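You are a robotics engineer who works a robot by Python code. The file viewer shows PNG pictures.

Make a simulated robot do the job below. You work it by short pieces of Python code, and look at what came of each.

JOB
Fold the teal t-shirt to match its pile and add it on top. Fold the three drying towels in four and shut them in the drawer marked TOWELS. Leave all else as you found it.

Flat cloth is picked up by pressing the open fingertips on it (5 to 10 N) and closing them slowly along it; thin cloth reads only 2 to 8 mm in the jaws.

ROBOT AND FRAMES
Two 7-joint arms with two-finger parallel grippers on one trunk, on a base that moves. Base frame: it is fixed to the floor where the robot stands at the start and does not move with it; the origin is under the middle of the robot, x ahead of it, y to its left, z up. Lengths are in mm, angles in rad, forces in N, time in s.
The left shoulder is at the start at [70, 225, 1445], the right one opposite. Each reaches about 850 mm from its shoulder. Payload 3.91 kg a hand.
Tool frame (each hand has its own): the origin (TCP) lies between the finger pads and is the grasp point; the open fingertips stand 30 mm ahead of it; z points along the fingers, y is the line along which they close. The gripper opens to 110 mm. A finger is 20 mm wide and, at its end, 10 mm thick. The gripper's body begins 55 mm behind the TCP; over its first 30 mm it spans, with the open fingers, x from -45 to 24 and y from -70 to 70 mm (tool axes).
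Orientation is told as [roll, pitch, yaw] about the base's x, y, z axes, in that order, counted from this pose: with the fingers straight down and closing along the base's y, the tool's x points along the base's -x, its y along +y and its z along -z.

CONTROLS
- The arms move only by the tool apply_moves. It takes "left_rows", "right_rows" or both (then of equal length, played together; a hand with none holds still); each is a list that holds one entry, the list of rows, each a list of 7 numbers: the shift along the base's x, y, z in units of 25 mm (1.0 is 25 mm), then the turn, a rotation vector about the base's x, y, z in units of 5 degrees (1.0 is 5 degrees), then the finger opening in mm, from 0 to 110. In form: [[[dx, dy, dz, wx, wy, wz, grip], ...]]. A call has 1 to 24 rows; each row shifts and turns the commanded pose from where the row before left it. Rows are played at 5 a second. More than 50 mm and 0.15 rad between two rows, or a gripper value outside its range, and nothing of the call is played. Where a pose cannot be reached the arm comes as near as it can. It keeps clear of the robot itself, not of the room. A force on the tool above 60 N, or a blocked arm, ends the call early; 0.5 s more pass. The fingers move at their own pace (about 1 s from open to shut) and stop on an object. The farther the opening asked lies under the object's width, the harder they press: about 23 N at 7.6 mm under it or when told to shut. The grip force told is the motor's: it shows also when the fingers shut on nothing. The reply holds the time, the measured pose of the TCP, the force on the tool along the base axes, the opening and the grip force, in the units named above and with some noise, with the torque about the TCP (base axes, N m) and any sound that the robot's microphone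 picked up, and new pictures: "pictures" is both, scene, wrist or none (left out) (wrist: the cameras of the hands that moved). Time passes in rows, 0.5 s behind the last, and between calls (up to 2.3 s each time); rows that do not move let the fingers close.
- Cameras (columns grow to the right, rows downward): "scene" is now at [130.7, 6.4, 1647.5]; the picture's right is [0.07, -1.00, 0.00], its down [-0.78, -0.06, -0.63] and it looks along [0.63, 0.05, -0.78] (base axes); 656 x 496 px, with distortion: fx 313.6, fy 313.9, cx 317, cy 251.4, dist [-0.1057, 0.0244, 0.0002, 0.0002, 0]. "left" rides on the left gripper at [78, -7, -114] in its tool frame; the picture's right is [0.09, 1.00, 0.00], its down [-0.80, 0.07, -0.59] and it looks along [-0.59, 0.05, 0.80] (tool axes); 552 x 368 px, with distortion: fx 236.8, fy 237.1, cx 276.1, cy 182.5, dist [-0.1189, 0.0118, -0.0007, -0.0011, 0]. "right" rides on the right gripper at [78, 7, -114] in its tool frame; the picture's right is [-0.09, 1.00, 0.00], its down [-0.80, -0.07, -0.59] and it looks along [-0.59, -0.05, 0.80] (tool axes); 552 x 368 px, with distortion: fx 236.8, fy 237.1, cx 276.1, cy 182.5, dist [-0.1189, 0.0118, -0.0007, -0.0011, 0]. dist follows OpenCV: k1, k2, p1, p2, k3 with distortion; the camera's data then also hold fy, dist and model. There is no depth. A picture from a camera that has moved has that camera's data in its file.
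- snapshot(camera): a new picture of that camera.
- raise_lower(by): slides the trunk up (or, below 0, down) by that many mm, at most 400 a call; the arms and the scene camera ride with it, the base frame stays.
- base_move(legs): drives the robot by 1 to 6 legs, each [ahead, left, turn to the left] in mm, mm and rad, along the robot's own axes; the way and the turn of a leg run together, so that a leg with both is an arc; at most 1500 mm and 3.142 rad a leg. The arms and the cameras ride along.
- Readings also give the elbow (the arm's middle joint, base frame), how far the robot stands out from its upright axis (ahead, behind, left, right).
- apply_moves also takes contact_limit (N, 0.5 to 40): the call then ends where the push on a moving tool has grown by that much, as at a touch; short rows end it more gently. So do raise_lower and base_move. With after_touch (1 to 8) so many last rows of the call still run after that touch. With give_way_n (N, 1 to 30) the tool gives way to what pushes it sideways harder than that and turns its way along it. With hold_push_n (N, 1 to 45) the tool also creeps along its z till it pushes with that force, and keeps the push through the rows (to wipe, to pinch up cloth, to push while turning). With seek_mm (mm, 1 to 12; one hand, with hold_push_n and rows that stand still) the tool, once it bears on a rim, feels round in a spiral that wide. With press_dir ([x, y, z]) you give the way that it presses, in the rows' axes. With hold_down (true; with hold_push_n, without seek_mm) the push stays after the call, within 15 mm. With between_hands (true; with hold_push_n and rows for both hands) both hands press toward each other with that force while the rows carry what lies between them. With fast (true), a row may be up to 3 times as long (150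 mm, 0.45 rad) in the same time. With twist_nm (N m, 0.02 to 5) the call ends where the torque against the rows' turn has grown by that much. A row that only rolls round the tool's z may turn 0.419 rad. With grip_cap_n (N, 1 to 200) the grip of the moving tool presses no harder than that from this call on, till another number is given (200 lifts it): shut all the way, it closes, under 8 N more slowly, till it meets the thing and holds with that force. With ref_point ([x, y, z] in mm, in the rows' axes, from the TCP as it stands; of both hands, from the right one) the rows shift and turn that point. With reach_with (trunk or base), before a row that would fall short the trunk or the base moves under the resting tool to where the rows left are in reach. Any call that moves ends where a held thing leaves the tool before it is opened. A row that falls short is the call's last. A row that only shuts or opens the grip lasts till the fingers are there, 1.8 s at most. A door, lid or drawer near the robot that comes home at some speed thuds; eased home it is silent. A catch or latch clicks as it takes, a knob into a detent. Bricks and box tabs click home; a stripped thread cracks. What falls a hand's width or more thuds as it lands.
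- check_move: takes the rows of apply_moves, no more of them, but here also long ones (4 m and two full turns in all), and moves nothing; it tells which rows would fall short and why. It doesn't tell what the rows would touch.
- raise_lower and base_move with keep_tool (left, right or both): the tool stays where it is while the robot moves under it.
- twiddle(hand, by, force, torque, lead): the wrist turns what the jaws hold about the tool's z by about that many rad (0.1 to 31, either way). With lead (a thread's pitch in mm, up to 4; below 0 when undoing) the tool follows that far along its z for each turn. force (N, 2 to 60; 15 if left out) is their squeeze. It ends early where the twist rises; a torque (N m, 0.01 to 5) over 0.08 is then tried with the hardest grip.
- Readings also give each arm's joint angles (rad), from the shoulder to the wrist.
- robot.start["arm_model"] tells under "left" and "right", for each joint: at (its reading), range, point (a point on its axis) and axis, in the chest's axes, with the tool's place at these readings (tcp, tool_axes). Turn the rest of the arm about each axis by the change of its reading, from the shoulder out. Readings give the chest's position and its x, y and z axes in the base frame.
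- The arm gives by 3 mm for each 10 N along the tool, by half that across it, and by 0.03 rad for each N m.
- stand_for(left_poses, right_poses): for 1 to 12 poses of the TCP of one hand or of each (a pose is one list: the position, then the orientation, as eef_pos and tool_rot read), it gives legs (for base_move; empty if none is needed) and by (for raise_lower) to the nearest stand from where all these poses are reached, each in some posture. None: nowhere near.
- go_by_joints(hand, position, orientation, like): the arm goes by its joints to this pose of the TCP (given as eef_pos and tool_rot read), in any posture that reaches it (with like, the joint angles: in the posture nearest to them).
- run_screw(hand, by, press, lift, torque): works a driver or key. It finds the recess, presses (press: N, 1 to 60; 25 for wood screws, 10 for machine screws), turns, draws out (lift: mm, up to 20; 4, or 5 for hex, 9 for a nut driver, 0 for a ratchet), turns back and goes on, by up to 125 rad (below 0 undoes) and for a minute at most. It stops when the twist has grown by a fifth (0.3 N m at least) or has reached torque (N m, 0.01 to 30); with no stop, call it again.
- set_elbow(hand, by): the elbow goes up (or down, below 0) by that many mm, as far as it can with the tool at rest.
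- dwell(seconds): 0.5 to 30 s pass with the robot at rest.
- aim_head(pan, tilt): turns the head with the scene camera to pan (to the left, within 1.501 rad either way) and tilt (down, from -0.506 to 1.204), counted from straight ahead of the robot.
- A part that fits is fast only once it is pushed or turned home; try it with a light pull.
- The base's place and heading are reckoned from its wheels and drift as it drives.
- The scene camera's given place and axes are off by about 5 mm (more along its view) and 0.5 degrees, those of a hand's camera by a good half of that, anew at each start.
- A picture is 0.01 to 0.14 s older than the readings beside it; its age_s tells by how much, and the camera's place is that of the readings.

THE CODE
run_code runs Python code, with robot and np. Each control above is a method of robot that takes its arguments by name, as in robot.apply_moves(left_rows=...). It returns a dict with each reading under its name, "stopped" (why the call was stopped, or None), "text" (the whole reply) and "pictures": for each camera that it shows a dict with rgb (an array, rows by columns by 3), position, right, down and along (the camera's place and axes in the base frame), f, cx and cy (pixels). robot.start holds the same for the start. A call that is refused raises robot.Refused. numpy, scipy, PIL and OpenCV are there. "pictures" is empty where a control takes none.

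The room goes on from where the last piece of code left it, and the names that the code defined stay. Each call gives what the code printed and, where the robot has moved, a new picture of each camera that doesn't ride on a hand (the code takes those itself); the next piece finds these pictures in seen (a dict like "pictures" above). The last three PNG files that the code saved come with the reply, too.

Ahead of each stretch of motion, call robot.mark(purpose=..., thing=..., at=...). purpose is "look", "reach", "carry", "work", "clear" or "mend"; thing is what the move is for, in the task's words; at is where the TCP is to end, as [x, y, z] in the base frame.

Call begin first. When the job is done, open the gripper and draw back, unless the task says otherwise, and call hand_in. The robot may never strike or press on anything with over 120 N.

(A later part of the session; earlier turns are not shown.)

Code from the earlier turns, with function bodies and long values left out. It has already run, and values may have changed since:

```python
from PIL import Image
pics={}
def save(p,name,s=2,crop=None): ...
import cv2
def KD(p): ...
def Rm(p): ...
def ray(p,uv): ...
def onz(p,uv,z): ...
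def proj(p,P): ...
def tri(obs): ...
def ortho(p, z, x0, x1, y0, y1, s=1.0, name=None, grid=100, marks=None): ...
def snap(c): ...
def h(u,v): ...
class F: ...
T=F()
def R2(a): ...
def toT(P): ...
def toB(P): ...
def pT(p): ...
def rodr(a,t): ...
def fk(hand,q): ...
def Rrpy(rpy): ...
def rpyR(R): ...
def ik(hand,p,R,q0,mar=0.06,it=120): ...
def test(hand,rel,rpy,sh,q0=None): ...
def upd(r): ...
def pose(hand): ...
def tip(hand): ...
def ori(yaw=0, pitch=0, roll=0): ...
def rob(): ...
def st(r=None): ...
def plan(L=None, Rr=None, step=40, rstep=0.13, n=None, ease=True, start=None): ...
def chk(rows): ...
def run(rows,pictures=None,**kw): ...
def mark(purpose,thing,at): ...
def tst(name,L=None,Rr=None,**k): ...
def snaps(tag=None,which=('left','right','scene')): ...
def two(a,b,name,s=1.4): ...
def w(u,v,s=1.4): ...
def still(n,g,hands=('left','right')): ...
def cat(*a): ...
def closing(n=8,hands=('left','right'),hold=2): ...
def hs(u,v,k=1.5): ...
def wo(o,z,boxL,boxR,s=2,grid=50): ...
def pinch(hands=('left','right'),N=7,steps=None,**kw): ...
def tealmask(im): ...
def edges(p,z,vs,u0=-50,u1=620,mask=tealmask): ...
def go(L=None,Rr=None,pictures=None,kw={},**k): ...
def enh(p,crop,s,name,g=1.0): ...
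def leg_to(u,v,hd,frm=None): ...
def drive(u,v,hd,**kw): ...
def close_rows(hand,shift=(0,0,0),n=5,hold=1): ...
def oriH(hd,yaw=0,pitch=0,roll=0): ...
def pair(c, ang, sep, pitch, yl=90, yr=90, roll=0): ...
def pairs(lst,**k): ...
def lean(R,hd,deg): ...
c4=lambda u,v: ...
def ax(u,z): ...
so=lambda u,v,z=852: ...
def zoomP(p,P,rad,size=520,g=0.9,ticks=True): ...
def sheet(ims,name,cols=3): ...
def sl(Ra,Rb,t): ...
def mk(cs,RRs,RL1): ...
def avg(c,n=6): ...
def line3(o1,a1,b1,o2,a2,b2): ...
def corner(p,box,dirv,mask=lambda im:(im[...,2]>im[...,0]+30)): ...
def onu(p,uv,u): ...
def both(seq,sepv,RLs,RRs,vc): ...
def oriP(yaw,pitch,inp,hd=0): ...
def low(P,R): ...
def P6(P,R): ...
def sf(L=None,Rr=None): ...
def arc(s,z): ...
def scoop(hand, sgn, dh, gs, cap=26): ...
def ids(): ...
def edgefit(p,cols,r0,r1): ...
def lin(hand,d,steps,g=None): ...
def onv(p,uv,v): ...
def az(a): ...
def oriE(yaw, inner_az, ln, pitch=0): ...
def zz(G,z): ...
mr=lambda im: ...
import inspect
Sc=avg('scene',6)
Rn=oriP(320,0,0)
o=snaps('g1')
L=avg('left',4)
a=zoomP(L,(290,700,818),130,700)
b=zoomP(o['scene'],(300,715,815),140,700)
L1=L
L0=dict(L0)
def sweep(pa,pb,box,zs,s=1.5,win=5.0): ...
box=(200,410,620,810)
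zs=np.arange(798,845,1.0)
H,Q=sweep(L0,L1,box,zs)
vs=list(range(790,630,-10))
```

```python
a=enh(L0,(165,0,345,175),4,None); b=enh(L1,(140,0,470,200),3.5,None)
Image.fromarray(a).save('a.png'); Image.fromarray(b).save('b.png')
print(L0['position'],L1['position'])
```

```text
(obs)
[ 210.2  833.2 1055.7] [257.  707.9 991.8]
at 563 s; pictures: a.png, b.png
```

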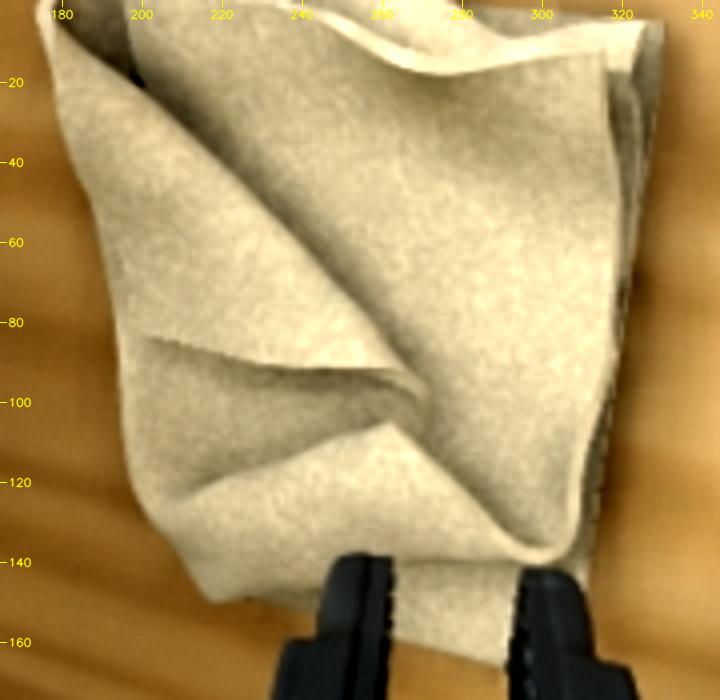

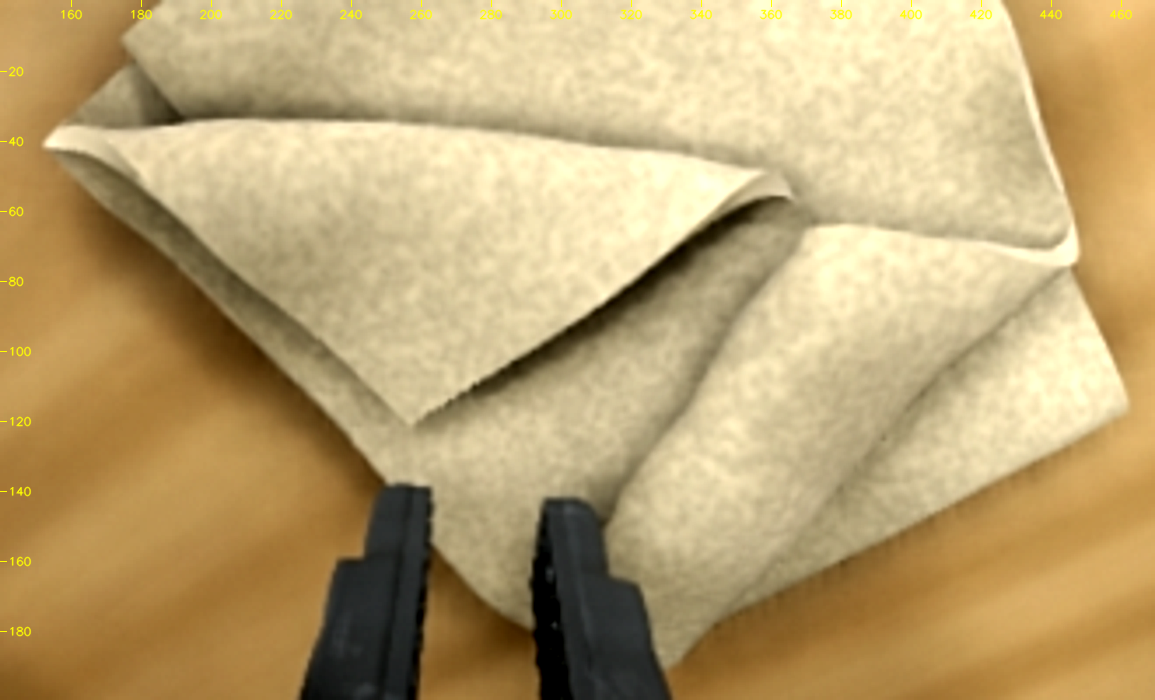

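```python
Sc=pics['g0']['scene']
for nm,a,b in[('near corner',(201.5,83.5),(257.5,120.5)),('far corner',(261.5,104.5),(370,64)),('fold tip',(173.5,2),(151.5,40.5)),('end fold',(270,97),(365.5,55))]:
    print(nm,tri([(L0,a),(L1,b)]))
print('bottom corner',tri([(L1,(462,116)),(Sc,(209.7,292))]))
def sweep2(pa,pb,box,zs,s=1.5,win=6.0):
    C=[]
    for z in zs:
        ims=[]
        for p in(pa,pb):
            g=ortho(p,z,*box,s).astype(np.float32).mean(2); g=cv2.GaussianBlur(g,(0,0),0.7*s)-cv2.GaussianBlur(g,(0,0),1.8*s); ims.append(np.clip(g,-1.5,1.5))
        a,b=ims; f=lambda x:cv2.GaussianBlur(x,(0,0),win*s)
        C.append(f(a*b)/np.sqrt(f(a*a)*f(b*b)+1e-6))
    C=np.array(C); return np.array(zs)[C.argmax(0)],C.max(0)
H,Q=sweep2(L0,L1,box,zs)
print('    ',' '.join('%4d'%v for v in vs))
for u in range(390,215,-10):
    print('%4d'%u,' '.join(('%4d'%(H[int((410-u)*1.5),int((810-v)*1.5)]-800) if Q[int((410-u)*1.5),int((810-v)*1.5)]>0.3 else '   .') for v in vs))
```

```text
near corner (array([306. , 655.5, 818.3]), [array([-0.1, -0.4]), array([0.5, 0.4])])
far corner (array([310.5, 741.2, 835.5]), [array([ 0. , -0.3]), array([0.3, 0.4])])
fold tip (array([220.1, 636.4, 825.5]), [array([-0.7, -0.8]), array([1.5, 0.4])])
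end fold (array([308.2, 744.3, 819.2]), [array([0. , 0.5]), array([-0.5, -0.6])])
bottom corner (array([379.8, 787.7, 836. ]), [array([ 0.3, -0.4]), array([ 0.1, -0. ])])
      790  780  770  760  750  740  730  720  710  700  690  680  670  660  650  640
 390    .    .   37   13   11   10    .    .    .    .   30   27   27    .    .    .
 380    .   44   40   37   10   10    .    .   21   33   31   30    .    .    .    .
 370   44   44   44   44    .    .    .    .   36   35   36    .    .    .    .   30
 360   43   42    .    .    .    .    .    .   39   39   38   37    .    .   23   22
 350    .   41   34   35   35    8    .   40   40   39   38   36    .    .   21   20
 340   23   37   38   39   39   40   40   40   39   39   33   15    .   19   19   19
 330   22   15   34   39   40   41   41   30   30   30   16   16   16   18   19   19
 320   23   15   13   12   40   41   30   30   36   16   16   16   17   17   18    .
 310   22   15   13   12   12   36   21   17   36    .   30   28   27   18   17   14
 300    .   15   13   13   12   22   21   32   33   33   30   28   25   23    .   14
 290    .    .   13   13   12   12   21   32   32   32   30   28   26   24    .   14
 280    .    .    .    .   12   11   11   21   21   30   30   29   27   25    .   14
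 270    .    .    .    .    .    .   11   11   21   22   30   30   30   33   34   16
 260    .    .    .    .    .    .    .   11   11   22   23   31   33   34   36   20
 250    .    .    .    .    .    .    .    .   11   11   12   23   24   36   38   23
 240    .    .    .    .    .    .    .    .    .    .    .    .   24   26   38   22
 230    .    .    .    .    .    .    .    .    .    .    .    .   22   27   28    .
 220    .    .    .    .    .    .    .    .    .    .    .    .    .    .    .    .
at 563 s; pictures: none, as the robot has not moved
```

```python
mark('mend','cream towel',(232,738,818))
r=go([((321,662,828),Rn,20),((316,666,820.5),Rn,20),((300,678,818.5),Rn,20),((262,709,817.5),Rn,20),((232,738,817.5),Rn,20)],step=18)
st()
o=snaps('g2'); L=avg('left',3)
Image.fromarray(L['rgb']).resize((1104,736),Image.LANCZOS).save('a.png')
Image.fromarray(zoomP(o['scene'],(300,715,815),160,700)).save('b.png')
```

```text
left tip [231.6 738.1 817.5] z [-0.0, 0.0, -1.0] y [0.64, 0.76, 0.0] F [ 3.1 -2.2  0.2] open 20.1 gf 0.0 q [1.09, 0.79, -1.81, 1.47, -0.95, -0.28, 1.51]
right tip [ 208.1  352.4 1075.5] z [0.33, 0.26, -0.91] y [-0.48, 0.87, 0.07] F [ 1.2  2.6 -1.1] open 46.0 gf 0.1 q [1.19, 1.1, -1.31, 2.33, -1.24, -0.39, 2.18]
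robot [-200.335, 489.715, -0.0, 1384.1] clock 565.0
  > left joints allow a turn about the tool's z of: [4.887, -1.745]
at 565 s; pictures: scene, a.png, b.png
```

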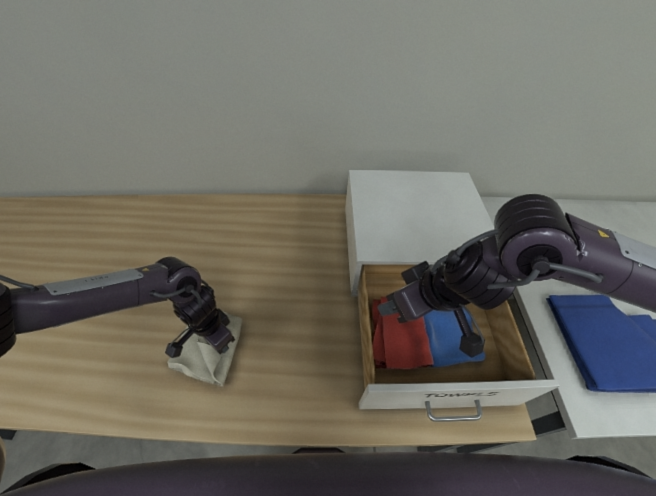

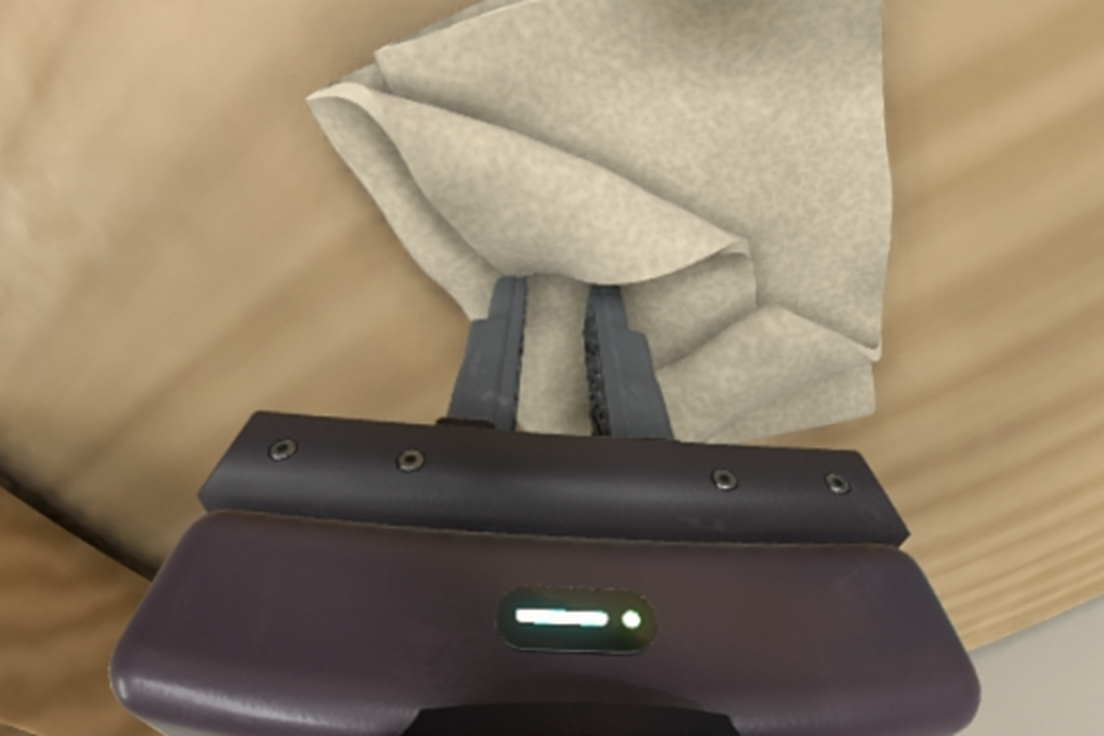

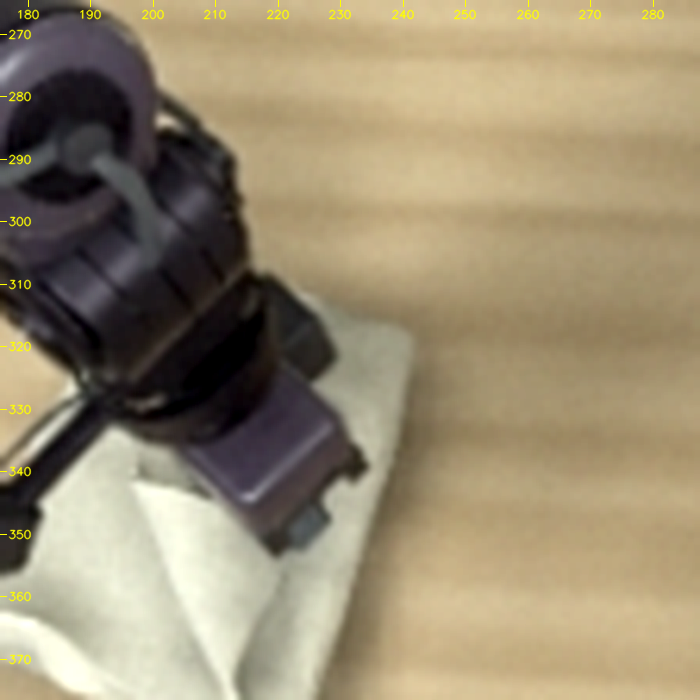

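```python
mark('mend','cream towel',(245,750,895))
r=go([((235,736,835),Rn,20),((245,750,865),oriP(325,0,0),40)],step=25)
st()
o=snaps('g3'); L3=avg('left',4); Sc3=avg('scene',4)
Image.fromarray(L3['rgb']).resize((1104,736),Image.LANCZOS).save('a.png')
Image.fromarray(zoomP(Sc3,(240,790,815),160,700)).save('b.png')
ortho(L3,822,120,380,660,920,3.2,'c.png',20);
```

```text
left tip [245.4 750.4 864.6] z [0.0, -0.0, -1.0] y [0.58, 0.82, -0.0] F [ 0.9 -1.2 -2.1] open 40.3 gf 0.0 q [1.16, 0.86, -1.74, 1.54, -1.07, -0.26, 1.6]
right tip [ 208.1  352.7 1075.6] z [0.33, 0.26, -0.91] y [-0.48, 0.87, 0.07] F [ 1.1  2.5 -1.1] open 46.0 gf 0.0 q [1.19, 1.1, -1.31, 2.33, -1.24, -0.39, 2.18]
robot [-200.335, 489.715, -0.0, 1384.1] clock 566.2
  > left joints allow a turn about the tool's z of: [4.887, -1.571]
at 566 s; pictures: scene, a.png, b.png, c.png
```

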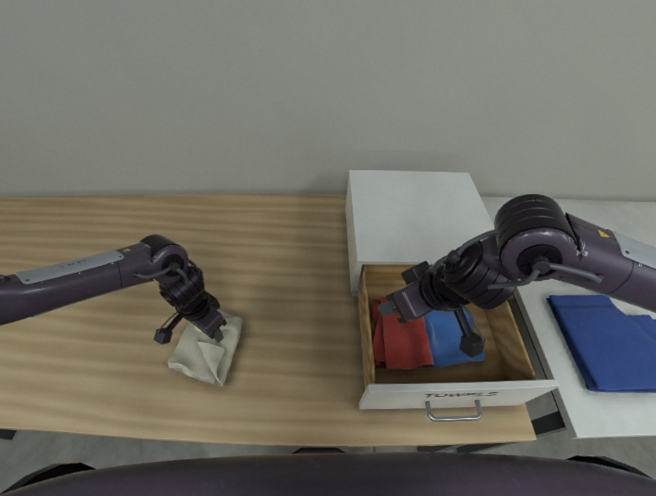

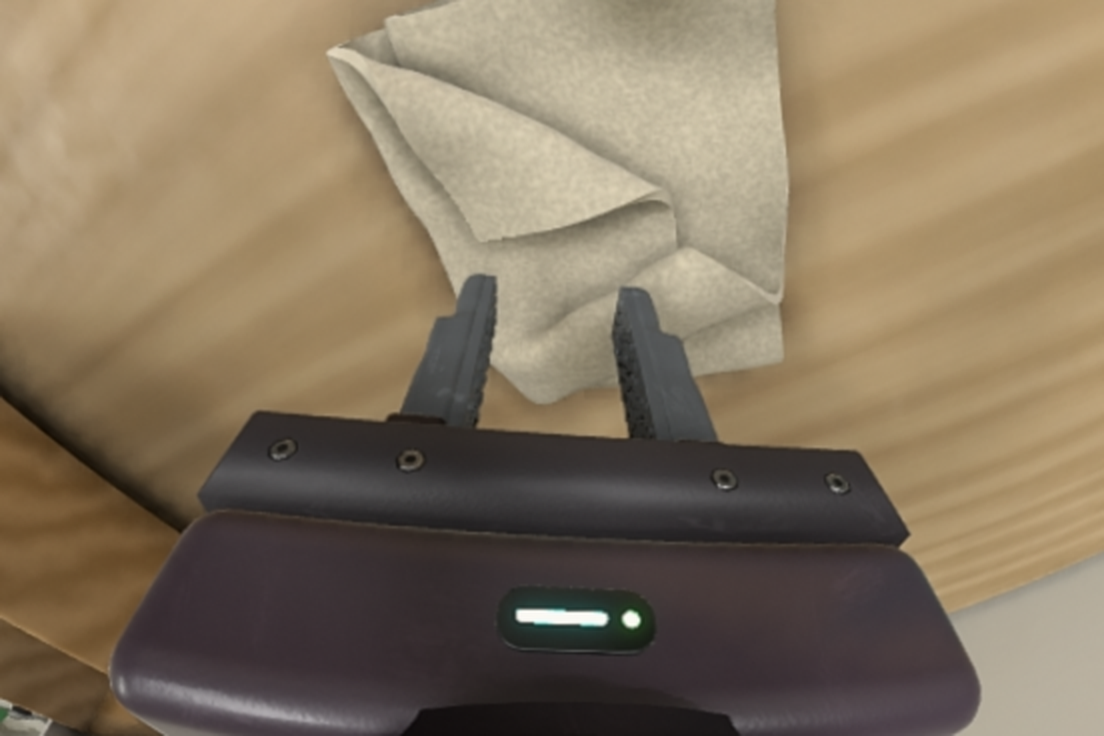

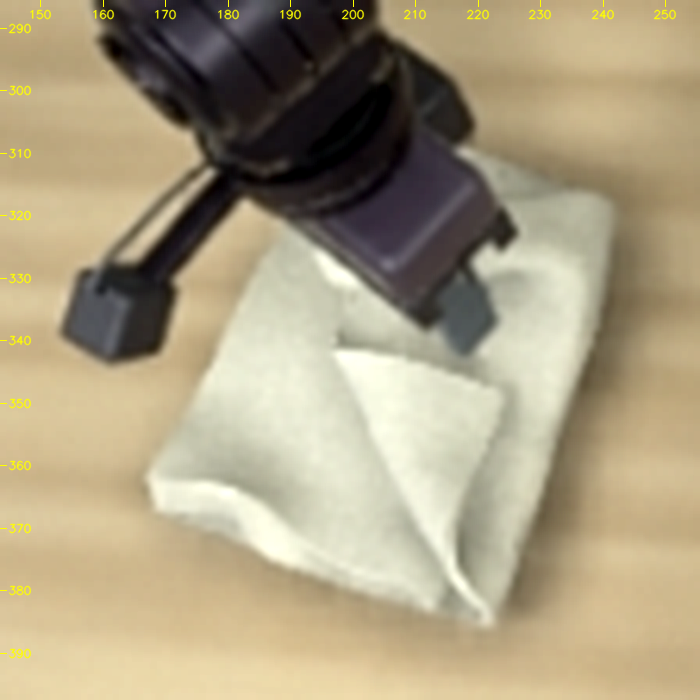

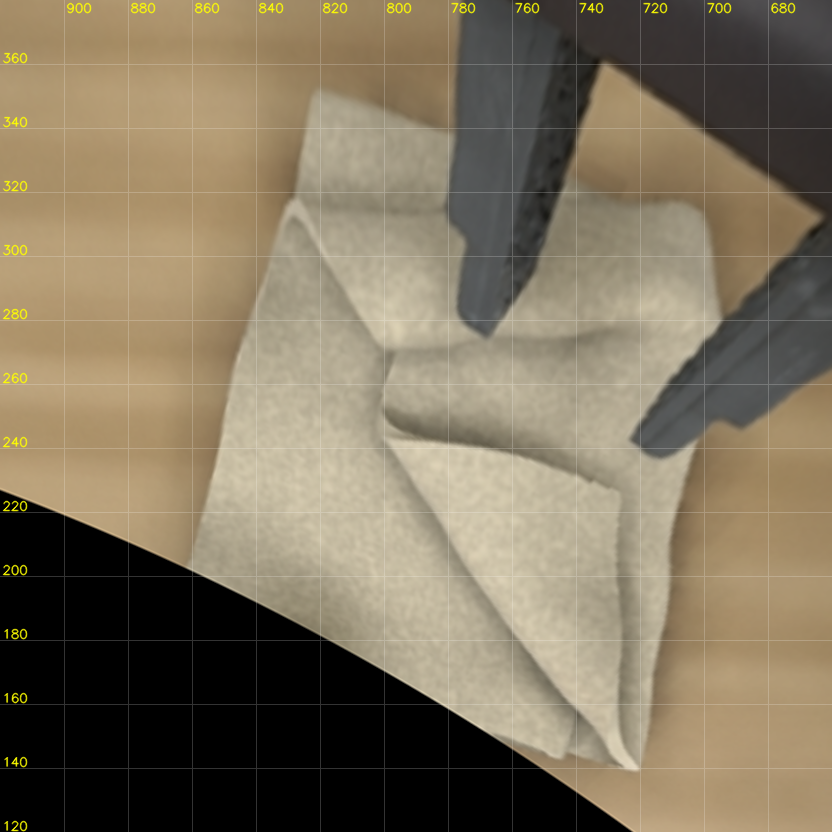

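```python
Rn=oriP(305,0,0)
mark('mend','cream towel',(218,737,848))
r=go([((218,737,849),Rn,66)],step=25)
st()
o=snaps('g4'); L4=avg('left',5)
Image.fromarray(L4['rgb']).resize((1104,736),Image.LANCZOS).save('a.png')
ortho(L4,822,120,380,660,920,3.2,'c.png',20);
def hmap(pa,pb,box,us,vs,thr=0.35,win=4.0,zs=np.arange(798,850,1.0)):
    H,Q=sweep2(pa,pb,box,zs,win=win)
    print('    ',' '.join('%4d'%v for v in vs))
    for u in us:
        print('%4d'%u,' '.join(('%4d'%(H[int((box[1]-u)*1.5),int((box[3]-v)*1.5)]-800) if Q[int((box[1]-u)*1.5),int((box[3]-v)*1.5)]>thr else '   .') for v in vs))
hmap(L3,L4,(130,360,680,880),range(320,145,-8),list(range(832,700,-6)))
```

```text
left tip [217.3 736.5 849.5] z [-0.0, 0.0, -1.0] y [0.82, 0.58, 0.0] F [2.1 0.8 0.7] open 66.1 gf 0.1 q [1.17, 0.86, -1.84, 1.62, -1.0, -0.29, 1.33]
right tip [ 208.1  352.5 1075.6] z [0.33, 0.26, -0.91] y [-0.48, 0.87, 0.07] F [ 1.   2.2 -0.6] open 46.0 gf 0.1 q [1.19, 1.1, -1.31, 2.33, -1.24, -0.39, 2.18]
robot [-200.236, 489.7, -0.0, 1384.3] clock 567.4
  > left joints allow a turn about the tool's z of: [4.538, -1.745]
      832  826  820  814  808  802  796  790  784  778  772  766  760  754  748  742  736  730  724  718  712  706
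 320   23   33   40   24   22   22   22   23    .    .    .    .    .    .   27   27    .    .    .    .    .    .
 312   30   41   48   29   29   28   27   28    .    .    .    .    .    .   35    .    .    .    .    .    .   24
 304   34   49   36   35   35   33   33   33    .    .    .    .    .   43   41    .    .    .   41    .   31   28
 296   21   21   41   40   39   39   38   38    .   -2    .    .    .   49    .    .    .    .    .   39   35   31
 288   20   17   45   43   43   42   42   43   44    8    .    .    .    .    .    .    .    .   14   40   37   34
 280   21   19   16   46   44   45   45   45   21   17    .    .    .    .    .    .    .   27   22   19   39   34
 272   19   15   14   14   47   45   43   28   23   23   16    .    .    .    .    .   11   36   27   27   29   38
 264   17   17   16   15   15   47   32   23   23   23   21   18   15    .    .   18   19   23   21   22   32    .
 256   17   17   16   16   18   23   24   24   24   24   23   21   18   15   16   21   22   22   21    .    .    .
 248   17   16   16   15   18   27   30   29   26   27   27   26   23   21   23   23   20   21    .    .    .    .
 240   17   15   17   17   17   31   32   32   34   34   33   33   30   29   29   28   25   21   14    .    .    .
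 232   17   14   13   16   17   18   31   32   37   39   41   40   38   37   34   31   29   25   21   17   36   30
 224   11   10   13   13   14   16   17   32   34   35   39   41   40   37   34   32   29   27   27   25   34   28
 216   13   13   14   15   17   18   18   20   33   33   36   39   37   36   36   33   32   32   28   31   31   21
 208   15   15   17   15   17   17   16   16   33   33   33   36   36   36   34   34   33   33   30   31   27   21
 200   17   16   16   19   19   19   14   16   21   33   32   33   37   37   35   33   35   35   31   30   24   21
 192    .   18   21   21   21   19   15   16   18   18   31   31   34   38   38   37   37   37   34   31   24    8
 184   27   45    .    .   23   21   20   18   18   18   22   32   33   37   40   40   43   43   39   32   22   13
 176   45   45    .    .    .    .   19   18   20   19   23   20   33   33   36   48   48   46   39   33   25   15
 168    1    .    .    .    .    .    .    .   21   21   21   21   25   32   33   38   46   42   37   33   28   21
 160    .    .    .    .    .    .    .    .    .    .   21   22   25   25   33   33   44   40   37   29   26   17
 152    .    .    .    .    .    .    .    .    .    .   17   17   22   22   26   33   39   40   37   33   26   17
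at 567 s; pictures: scene, a.png, c.png
```

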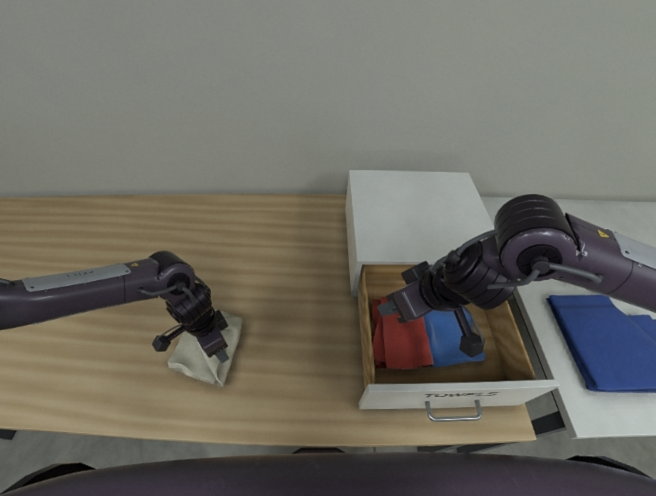

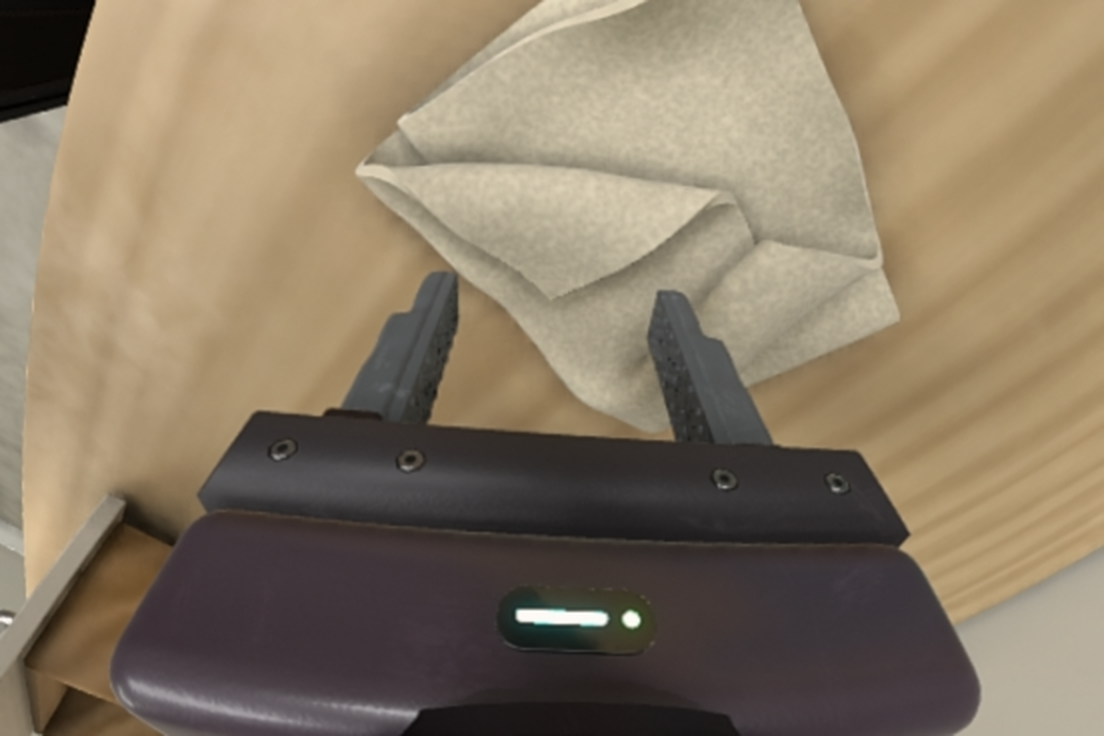

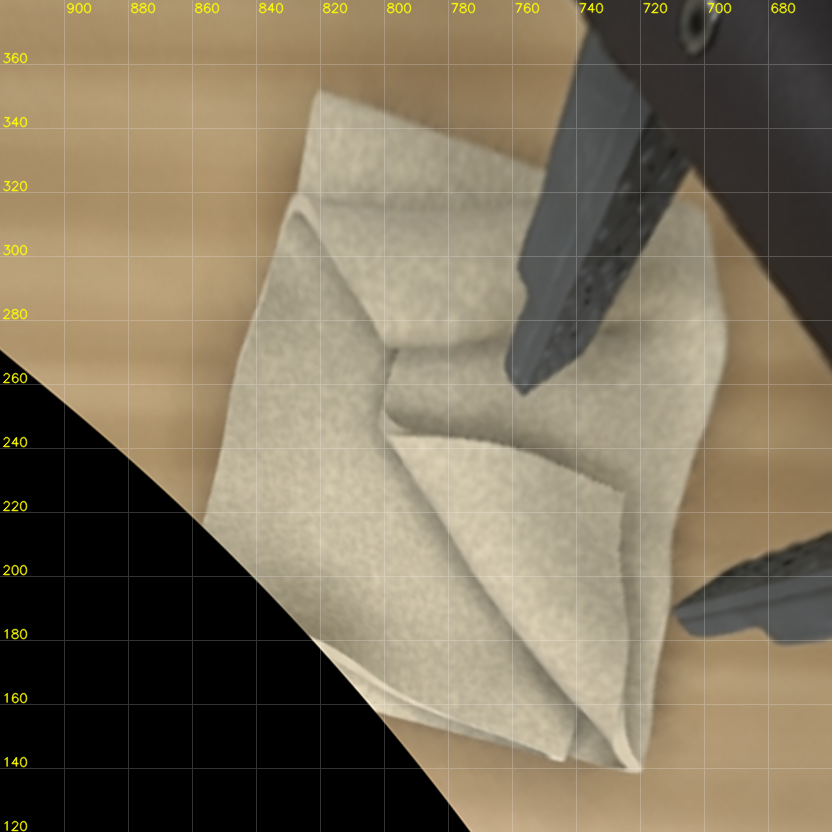

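```python
mark('mend','cream towel',(216,739,821))
r=go([((216.5,739.5,823),Rn,66)],step=20)
r=run({'left_rows':[[0,0,-0.02,0,0,0,56],[0,0,-0.02,0,0,0,46],[0,0,-0.02,0,0,0,36],[0,0,-0.02,0,0,0,26],[0,0,-0.02,0,0,0,14],[0,0,0,0,0,0,0],[0,0,0,0,0,0,0]]})
st()
o=snaps('g5')
Image.fromarray(o['left']['rgb']).resize((1104,736),Image.LANCZOS).save('a.png')
Image.fromarray(zoomP(o['scene'],(240,790,815),160,700)).save('b.png')
```

```text
left tip [217.5 739.9 820.6] z [0.0, -0.01, -1.0] y [0.82, 0.57, -0.0] F [ 0.  -1.1  1. ] open 0.0 gf 18.4 q [1.11, 0.82, -1.85, 1.53, -0.92, -0.28, 1.27]
right tip [ 208.1  352.5 1075.6] z [0.33, 0.26, -0.91] y [-0.48, 0.87, 0.07] F [ 1.1  2.2 -0.6] open 46.0 gf 0.1 q [1.19, 1.1, -1.31, 2.33, -1.24, -0.39, 2.18]
robot [-200.236, 489.7, -0.0, 1384.3] clock 576.3
  > left joints allow a turn about the tool's z of: [4.538, -1.92]
at 576 s; pictures: scene, a.png, b.png
```

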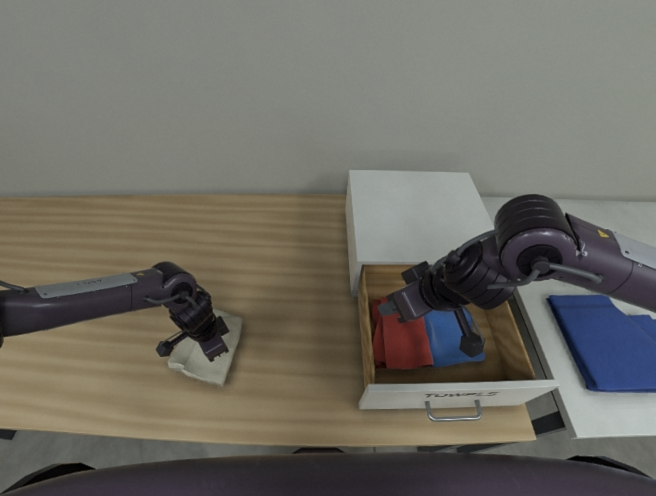

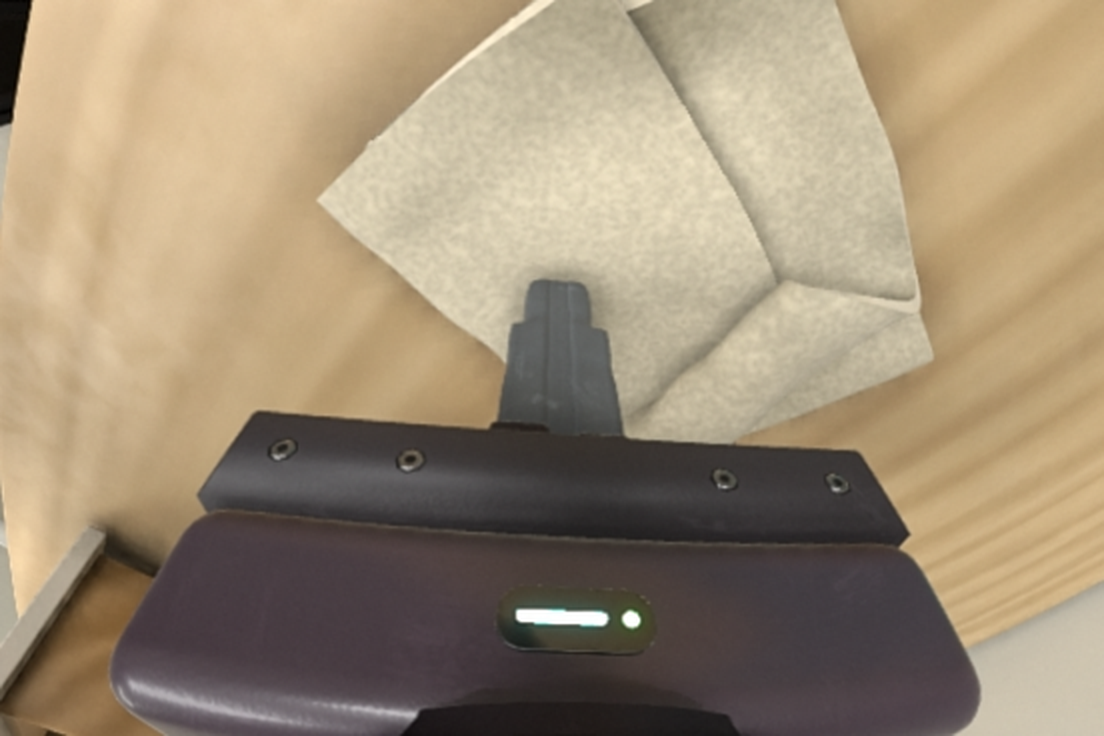

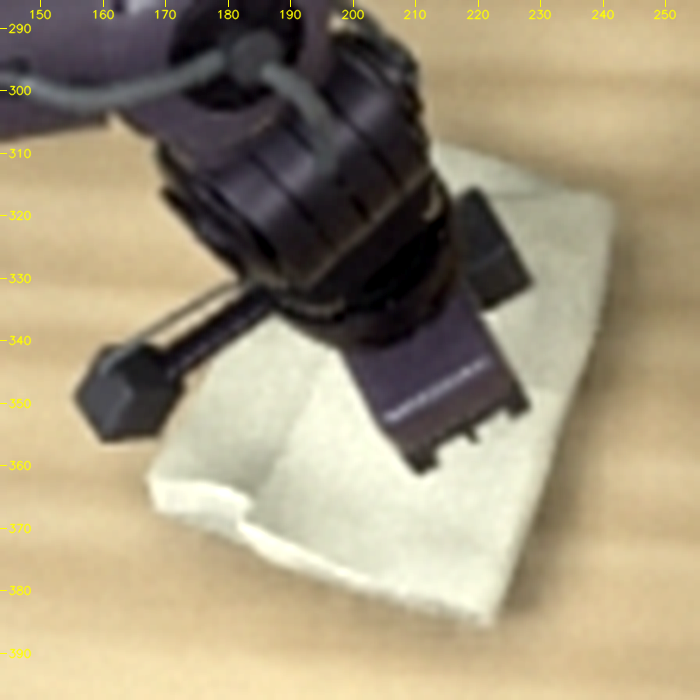

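```python
Rf=oriP(272,35,0)
mark('mend','cream towel',(258,783,865))
r=go([((220,742,842),Rn,10),((238,765,862),oriP(288,18,0),32),((256,783,866),Rf,32)],step=30)
st()
o=snaps('g6'); L6=avg('left',5); Sc6=avg('scene',4)
Image.fromarray(L6['rgb']).resize((1104,736),Image.LANCZOS).save('a.png')
Image.fromarray(zoomP(Sc6,(240,790,815),160,700)).save('b.png')
print(L6['position'])
```

```text
left tip [256.4 783.4 866. ] z [0.57, 0.0, -0.82] y [0.82, 0.04, 0.57] F [-0.7 -0.6 -1. ] open 31.9 gf 0.1 q [1.14, 1.15, -2.13, 1.86, -0.0, -0.65, 0.26]
right tip [ 208.1  352.9 1075.6] z [0.33, 0.26, -0.91] y [-0.48, 0.87, 0.07] F [ 1.5  1.9 -1.2] open 46.0 gf 0.1 q [1.19, 1.09, -1.31, 2.33, -1.24, -0.39, 2.18]
robot [-200.335, 489.715, -0.0, 1383.6] clock 578.6
  > left joints allow a turn about the tool's z of: [3.491, -2.967]
[165.9 861.6 978.8]
at 579 s; pictures: scene, a.png, b.png
```

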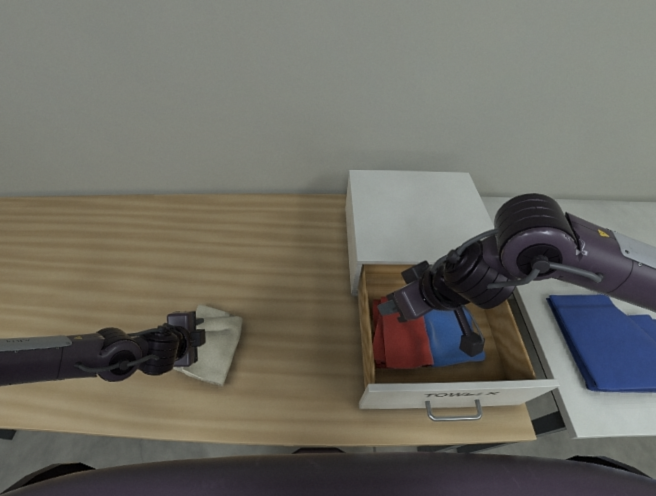

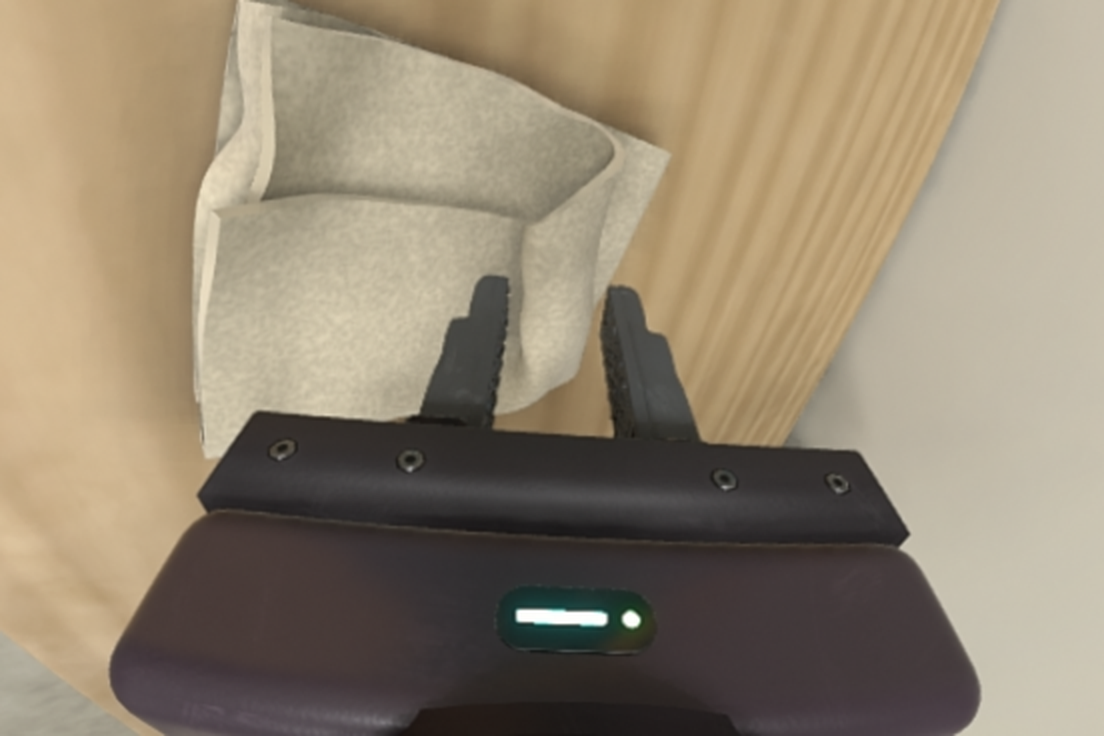

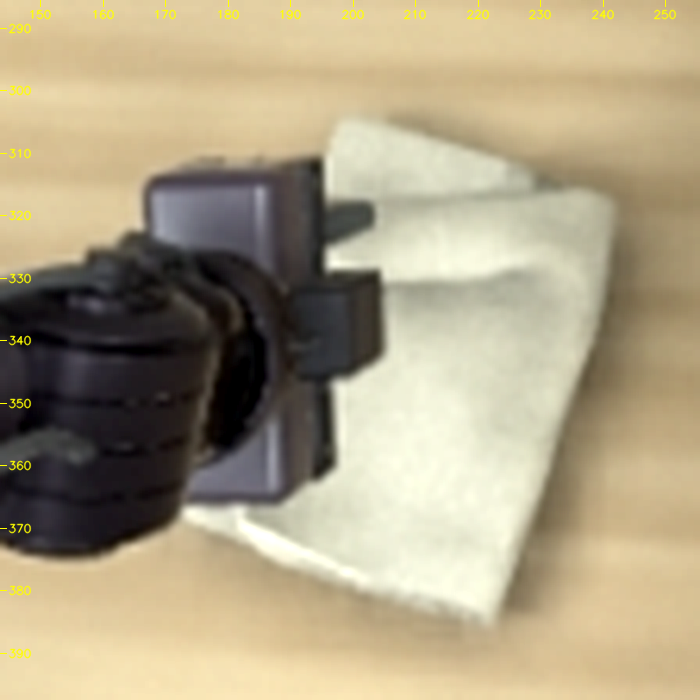

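```python
L5=pics['g5']['left']
print(tri([(L5,(393.5,141)),(L6,(266,111.5))]))
print(tri([(L4,(381,120.5)),(L6,(266,111.5))]))
hmap(L5,L6,(130,370,680,890),range(352,160,-8),list(range(850,700,-8)),thr=0.3)
ortho(L6,822,120,380,660,920,3.2,'c.png',20);
Image.fromarray(enh(L6,(200,30,350,200),5,None)).save('a.png')
```

```text
(array([266.4, 798.4, 833.9]), [array([1.1, 1.5]), array([-1.5, -0.3])])
(array([265.6, 798.5, 835. ]), [array([1.3, 1. ]), array([-1.5,  0.1])])
      850  842  834  826  818  810  802  794  786  778  770  762  754  746  738  730  722  714  706
 352    9   10   24   23   23   20   19   16   14   11    8    6    4   -2    .    .    .    .    .
 344    9   14    .   23   23   23   23   21   19   18   15   14   11    .   -2   -2    .    .    .
 336   13    2   19   22   22   22   22   22   21   20   20   19   15    .    .    .    .   11    6
 328    .    6   21   20   41   39   21   21   20   21   21   20   19    .   42   40    .   47   13
 320    .    .   23   41   49   46   42   40   39   35   33   29    .    .    6    .    .   23    .
 312   49   41   25    .   37   49   49   48   46   43   37   34    .    8    .    .    .   29    .
 304   18   22   25    .    .    .   30   49   49   47   44   38   36    .    .    .    .    .   42
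 296   25   24   24   24   44   44   43    .   33   49   45   44   24    2   -1    .   46   47    .
 288   29   26   26   24   21   46   46   46   48   47   47   47   46   44    .    .    .    .    .
 280   43   27   27   22   20   19   47   48   49   48   48   47   46   45   43   26    .   47    .
 272   24   26   26   21   19   19   48   48   48   47   47   46   43   43   43   29    .    .    .
 264   24   25   23   21   19   19   44   24   25   44   44   43   41   37   38   41    .    .    .
 256   23   24   22   20   19   19   24   25   25   24    .    .    .    .   46   18    .    .    .
 248   22   23   21   20   19   19   24   25   25   24    .    .    .    .    .    .    .    .    .
 240   22   22   20   19   19   19   24   25   25   24   24   23    .    .    .    .   42   41    .
 232   22   21   20   19   19   20   25   25   25   24   24   24    .    .    .    .   46   44    .
 224   22   21   20   19   19   22   25   25   25   24   24   24    .    .    .    .    6    .    .
 216   23   22   20   19   19   24   25   25   25   24   24   25    .    .    .    .    .    .   25
 208    .   23   21   20   20   24   25   25   24   24   24   24   25    .    .    .   28   25   24
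 200    .    .   24   22   22   25   26   25   24   24   24   24   25   28   29   30   27    .    7
 192    .    .    .   26   26   26   27   26   25   24   24   24   25   27   29   28    .    .   48
 184    .    .    .    .   29   30   30   27   26   24   24   24   24   26   27    .    .    .   49
 176    .    .    .    .    .   33   33   30   27   25   25   24   25   25   26    .   41    .    .
 168    .    .    .    .   36    2   34   33   31   28   26   26   27   26    .    .   47   41   34
at 579 s; pictures: c.png, a.png
```

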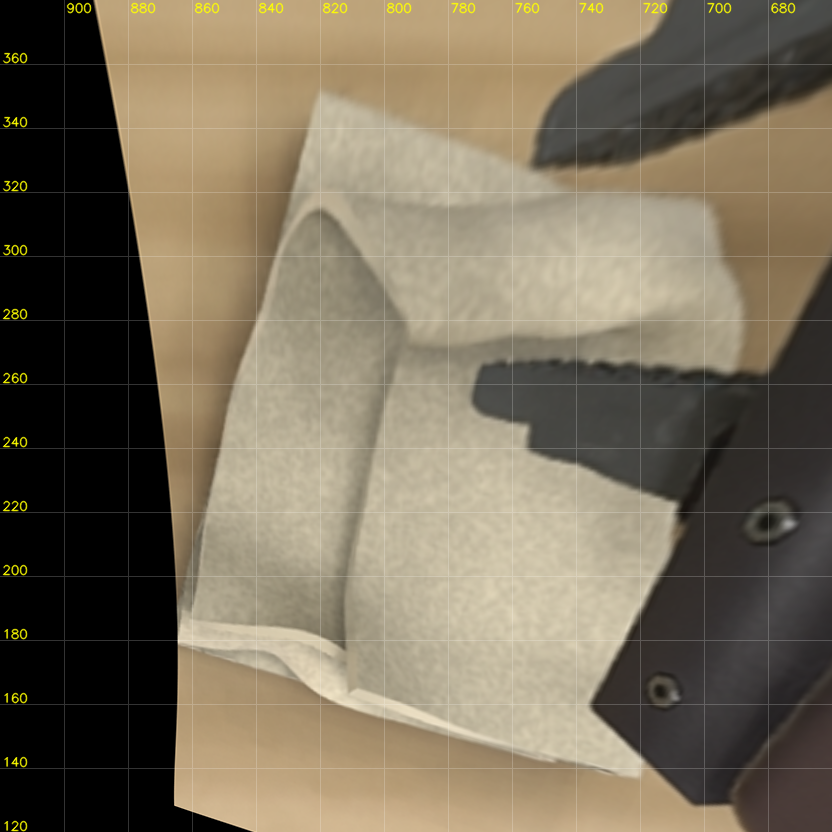

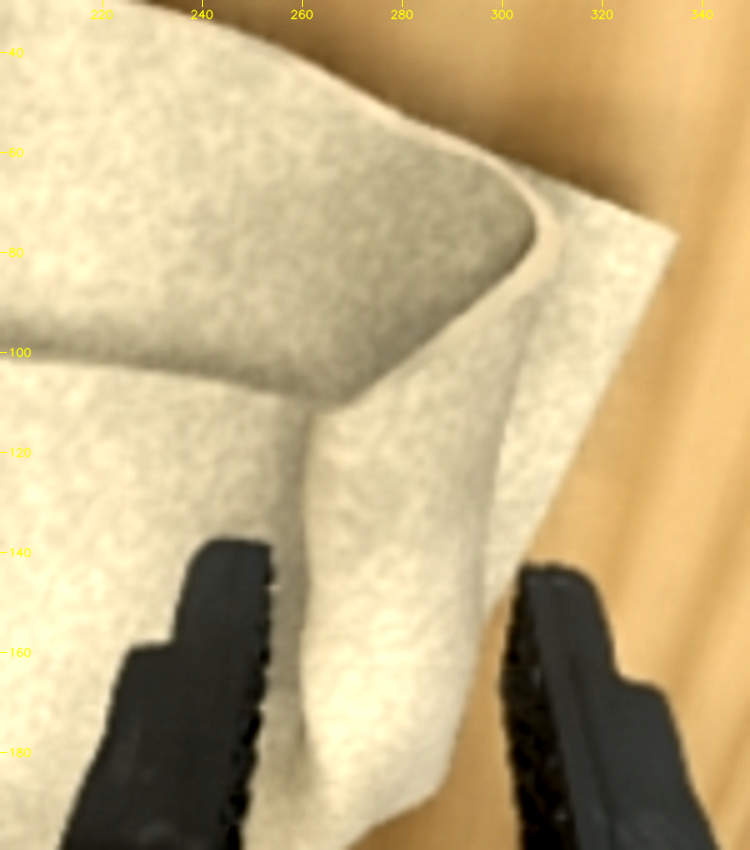

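```python
Rf=oriP(274,45,0)
mark('mend','cream towel',(290,784,839))
Lw=[((264,783,846),Rf,32),((272,784,838.5),Rf,32),((284,785,837.5),Rf,32)]
tst('in',Lw,step=18)
r=go(Lw,step=18)
o=snaps('g7'); im1=o['left']['rgb']; st()
Image.fromarray(im1).resize((1104,736),Image.LANCZOS).save('a.png')
Image.fromarray(zoomP(o['scene'],(240,790,815),160,700)).save('b.png')
```

```text
in 4 every row is in reach
left tip [283.7 785.1 837.3] z [0.71, -0.0, -0.71] y [0.71, 0.07, 0.71] F [-3.6 -0.1  0.4] open 31.9 gf 0.1 q [0.97, 1.03, -2.14, 1.67, 0.38, -0.63, 0.14]
right tip [ 208.1  352.9 1075.7] z [0.33, 0.26, -0.91] y [-0.48, 0.87, 0.07] F [ 0.6  1.5 -0.2] open 46.0 gf 0.1 q [1.19, 1.1, -1.31, 2.33, -1.24, -0.39, 2.18]
robot [-200.236, 489.7, -0.0, 1383.6] clock 579.7
  > left joints allow a turn about the tool's z of: [3.316, -4.538]
at 580 s; pictures: scene, a.png, b.png
```

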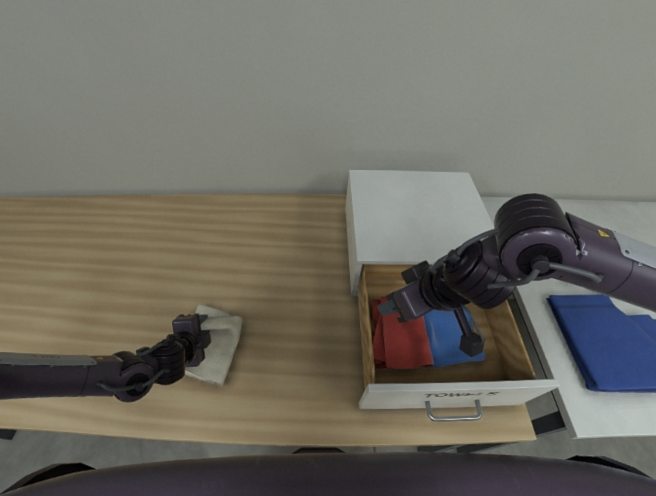

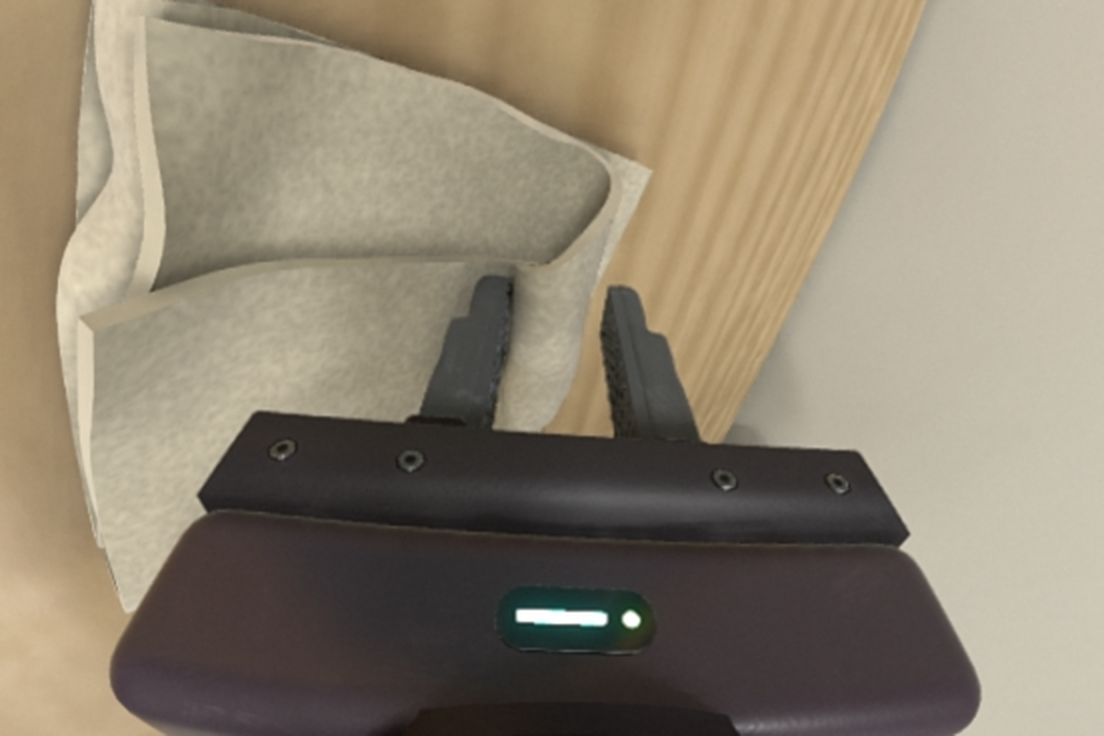

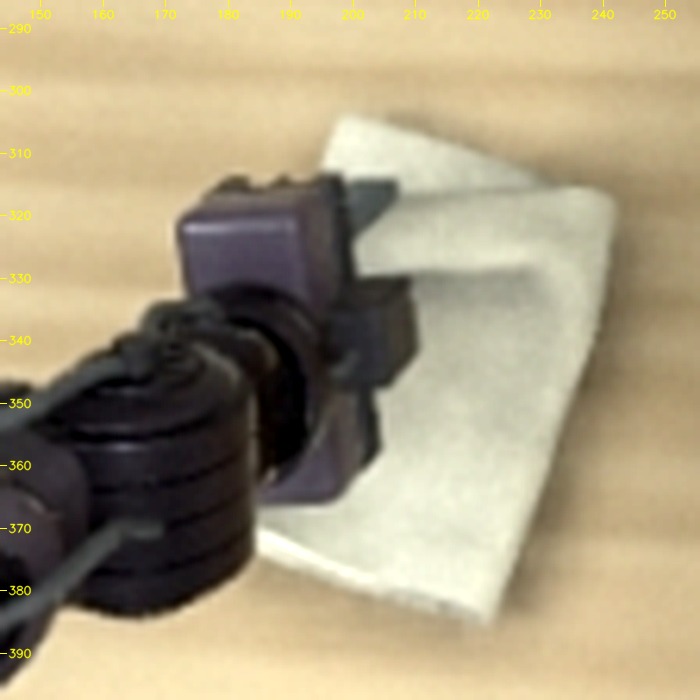

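```python
d=np.array([1.7,0,-0.8])@R2(T.th).T/25
r=run({'left_rows':[list(d)+[0,0,0,22],list(d)+[0,0,0,12],list(d)+[0,0,0,0],[0,0,0,0,0,0,0]]})
o=snaps('g8'); st()
Image.fromarray(o['left']['rgb']).resize((1104,736),Image.LANCZOS).save('a.png')
Image.fromarray(zoomP(o['scene'],(240,790,815),160,700)).save('b.png')
```

```text
left tip [288.5 784.4 834.6] z [0.71, -0.0, -0.71] y [0.71, 0.07, 0.7] F [-2.9  0.1  1.4] open 5.3 gf 23.0 q [0.97, 1.01, -2.13, 1.65, 0.36, -0.62, 0.15]
right tip [ 208.1  353.  1075.7] z [0.33, 0.26, -0.91] y [-0.48, 0.87, 0.07] F [ 0.7  1.5 -0.2] open 46.0 gf 0.1 q [1.19, 1.1, -1.31, 2.33, -1.24, -0.39, 2.18]
robot [-200.236, 489.7, -0.0, 1383.6] clock 581.0
  > left joints allow a turn about the tool's z of: [3.316, -4.538]
at 581 s; pictures: scene, a.png, b.png
```

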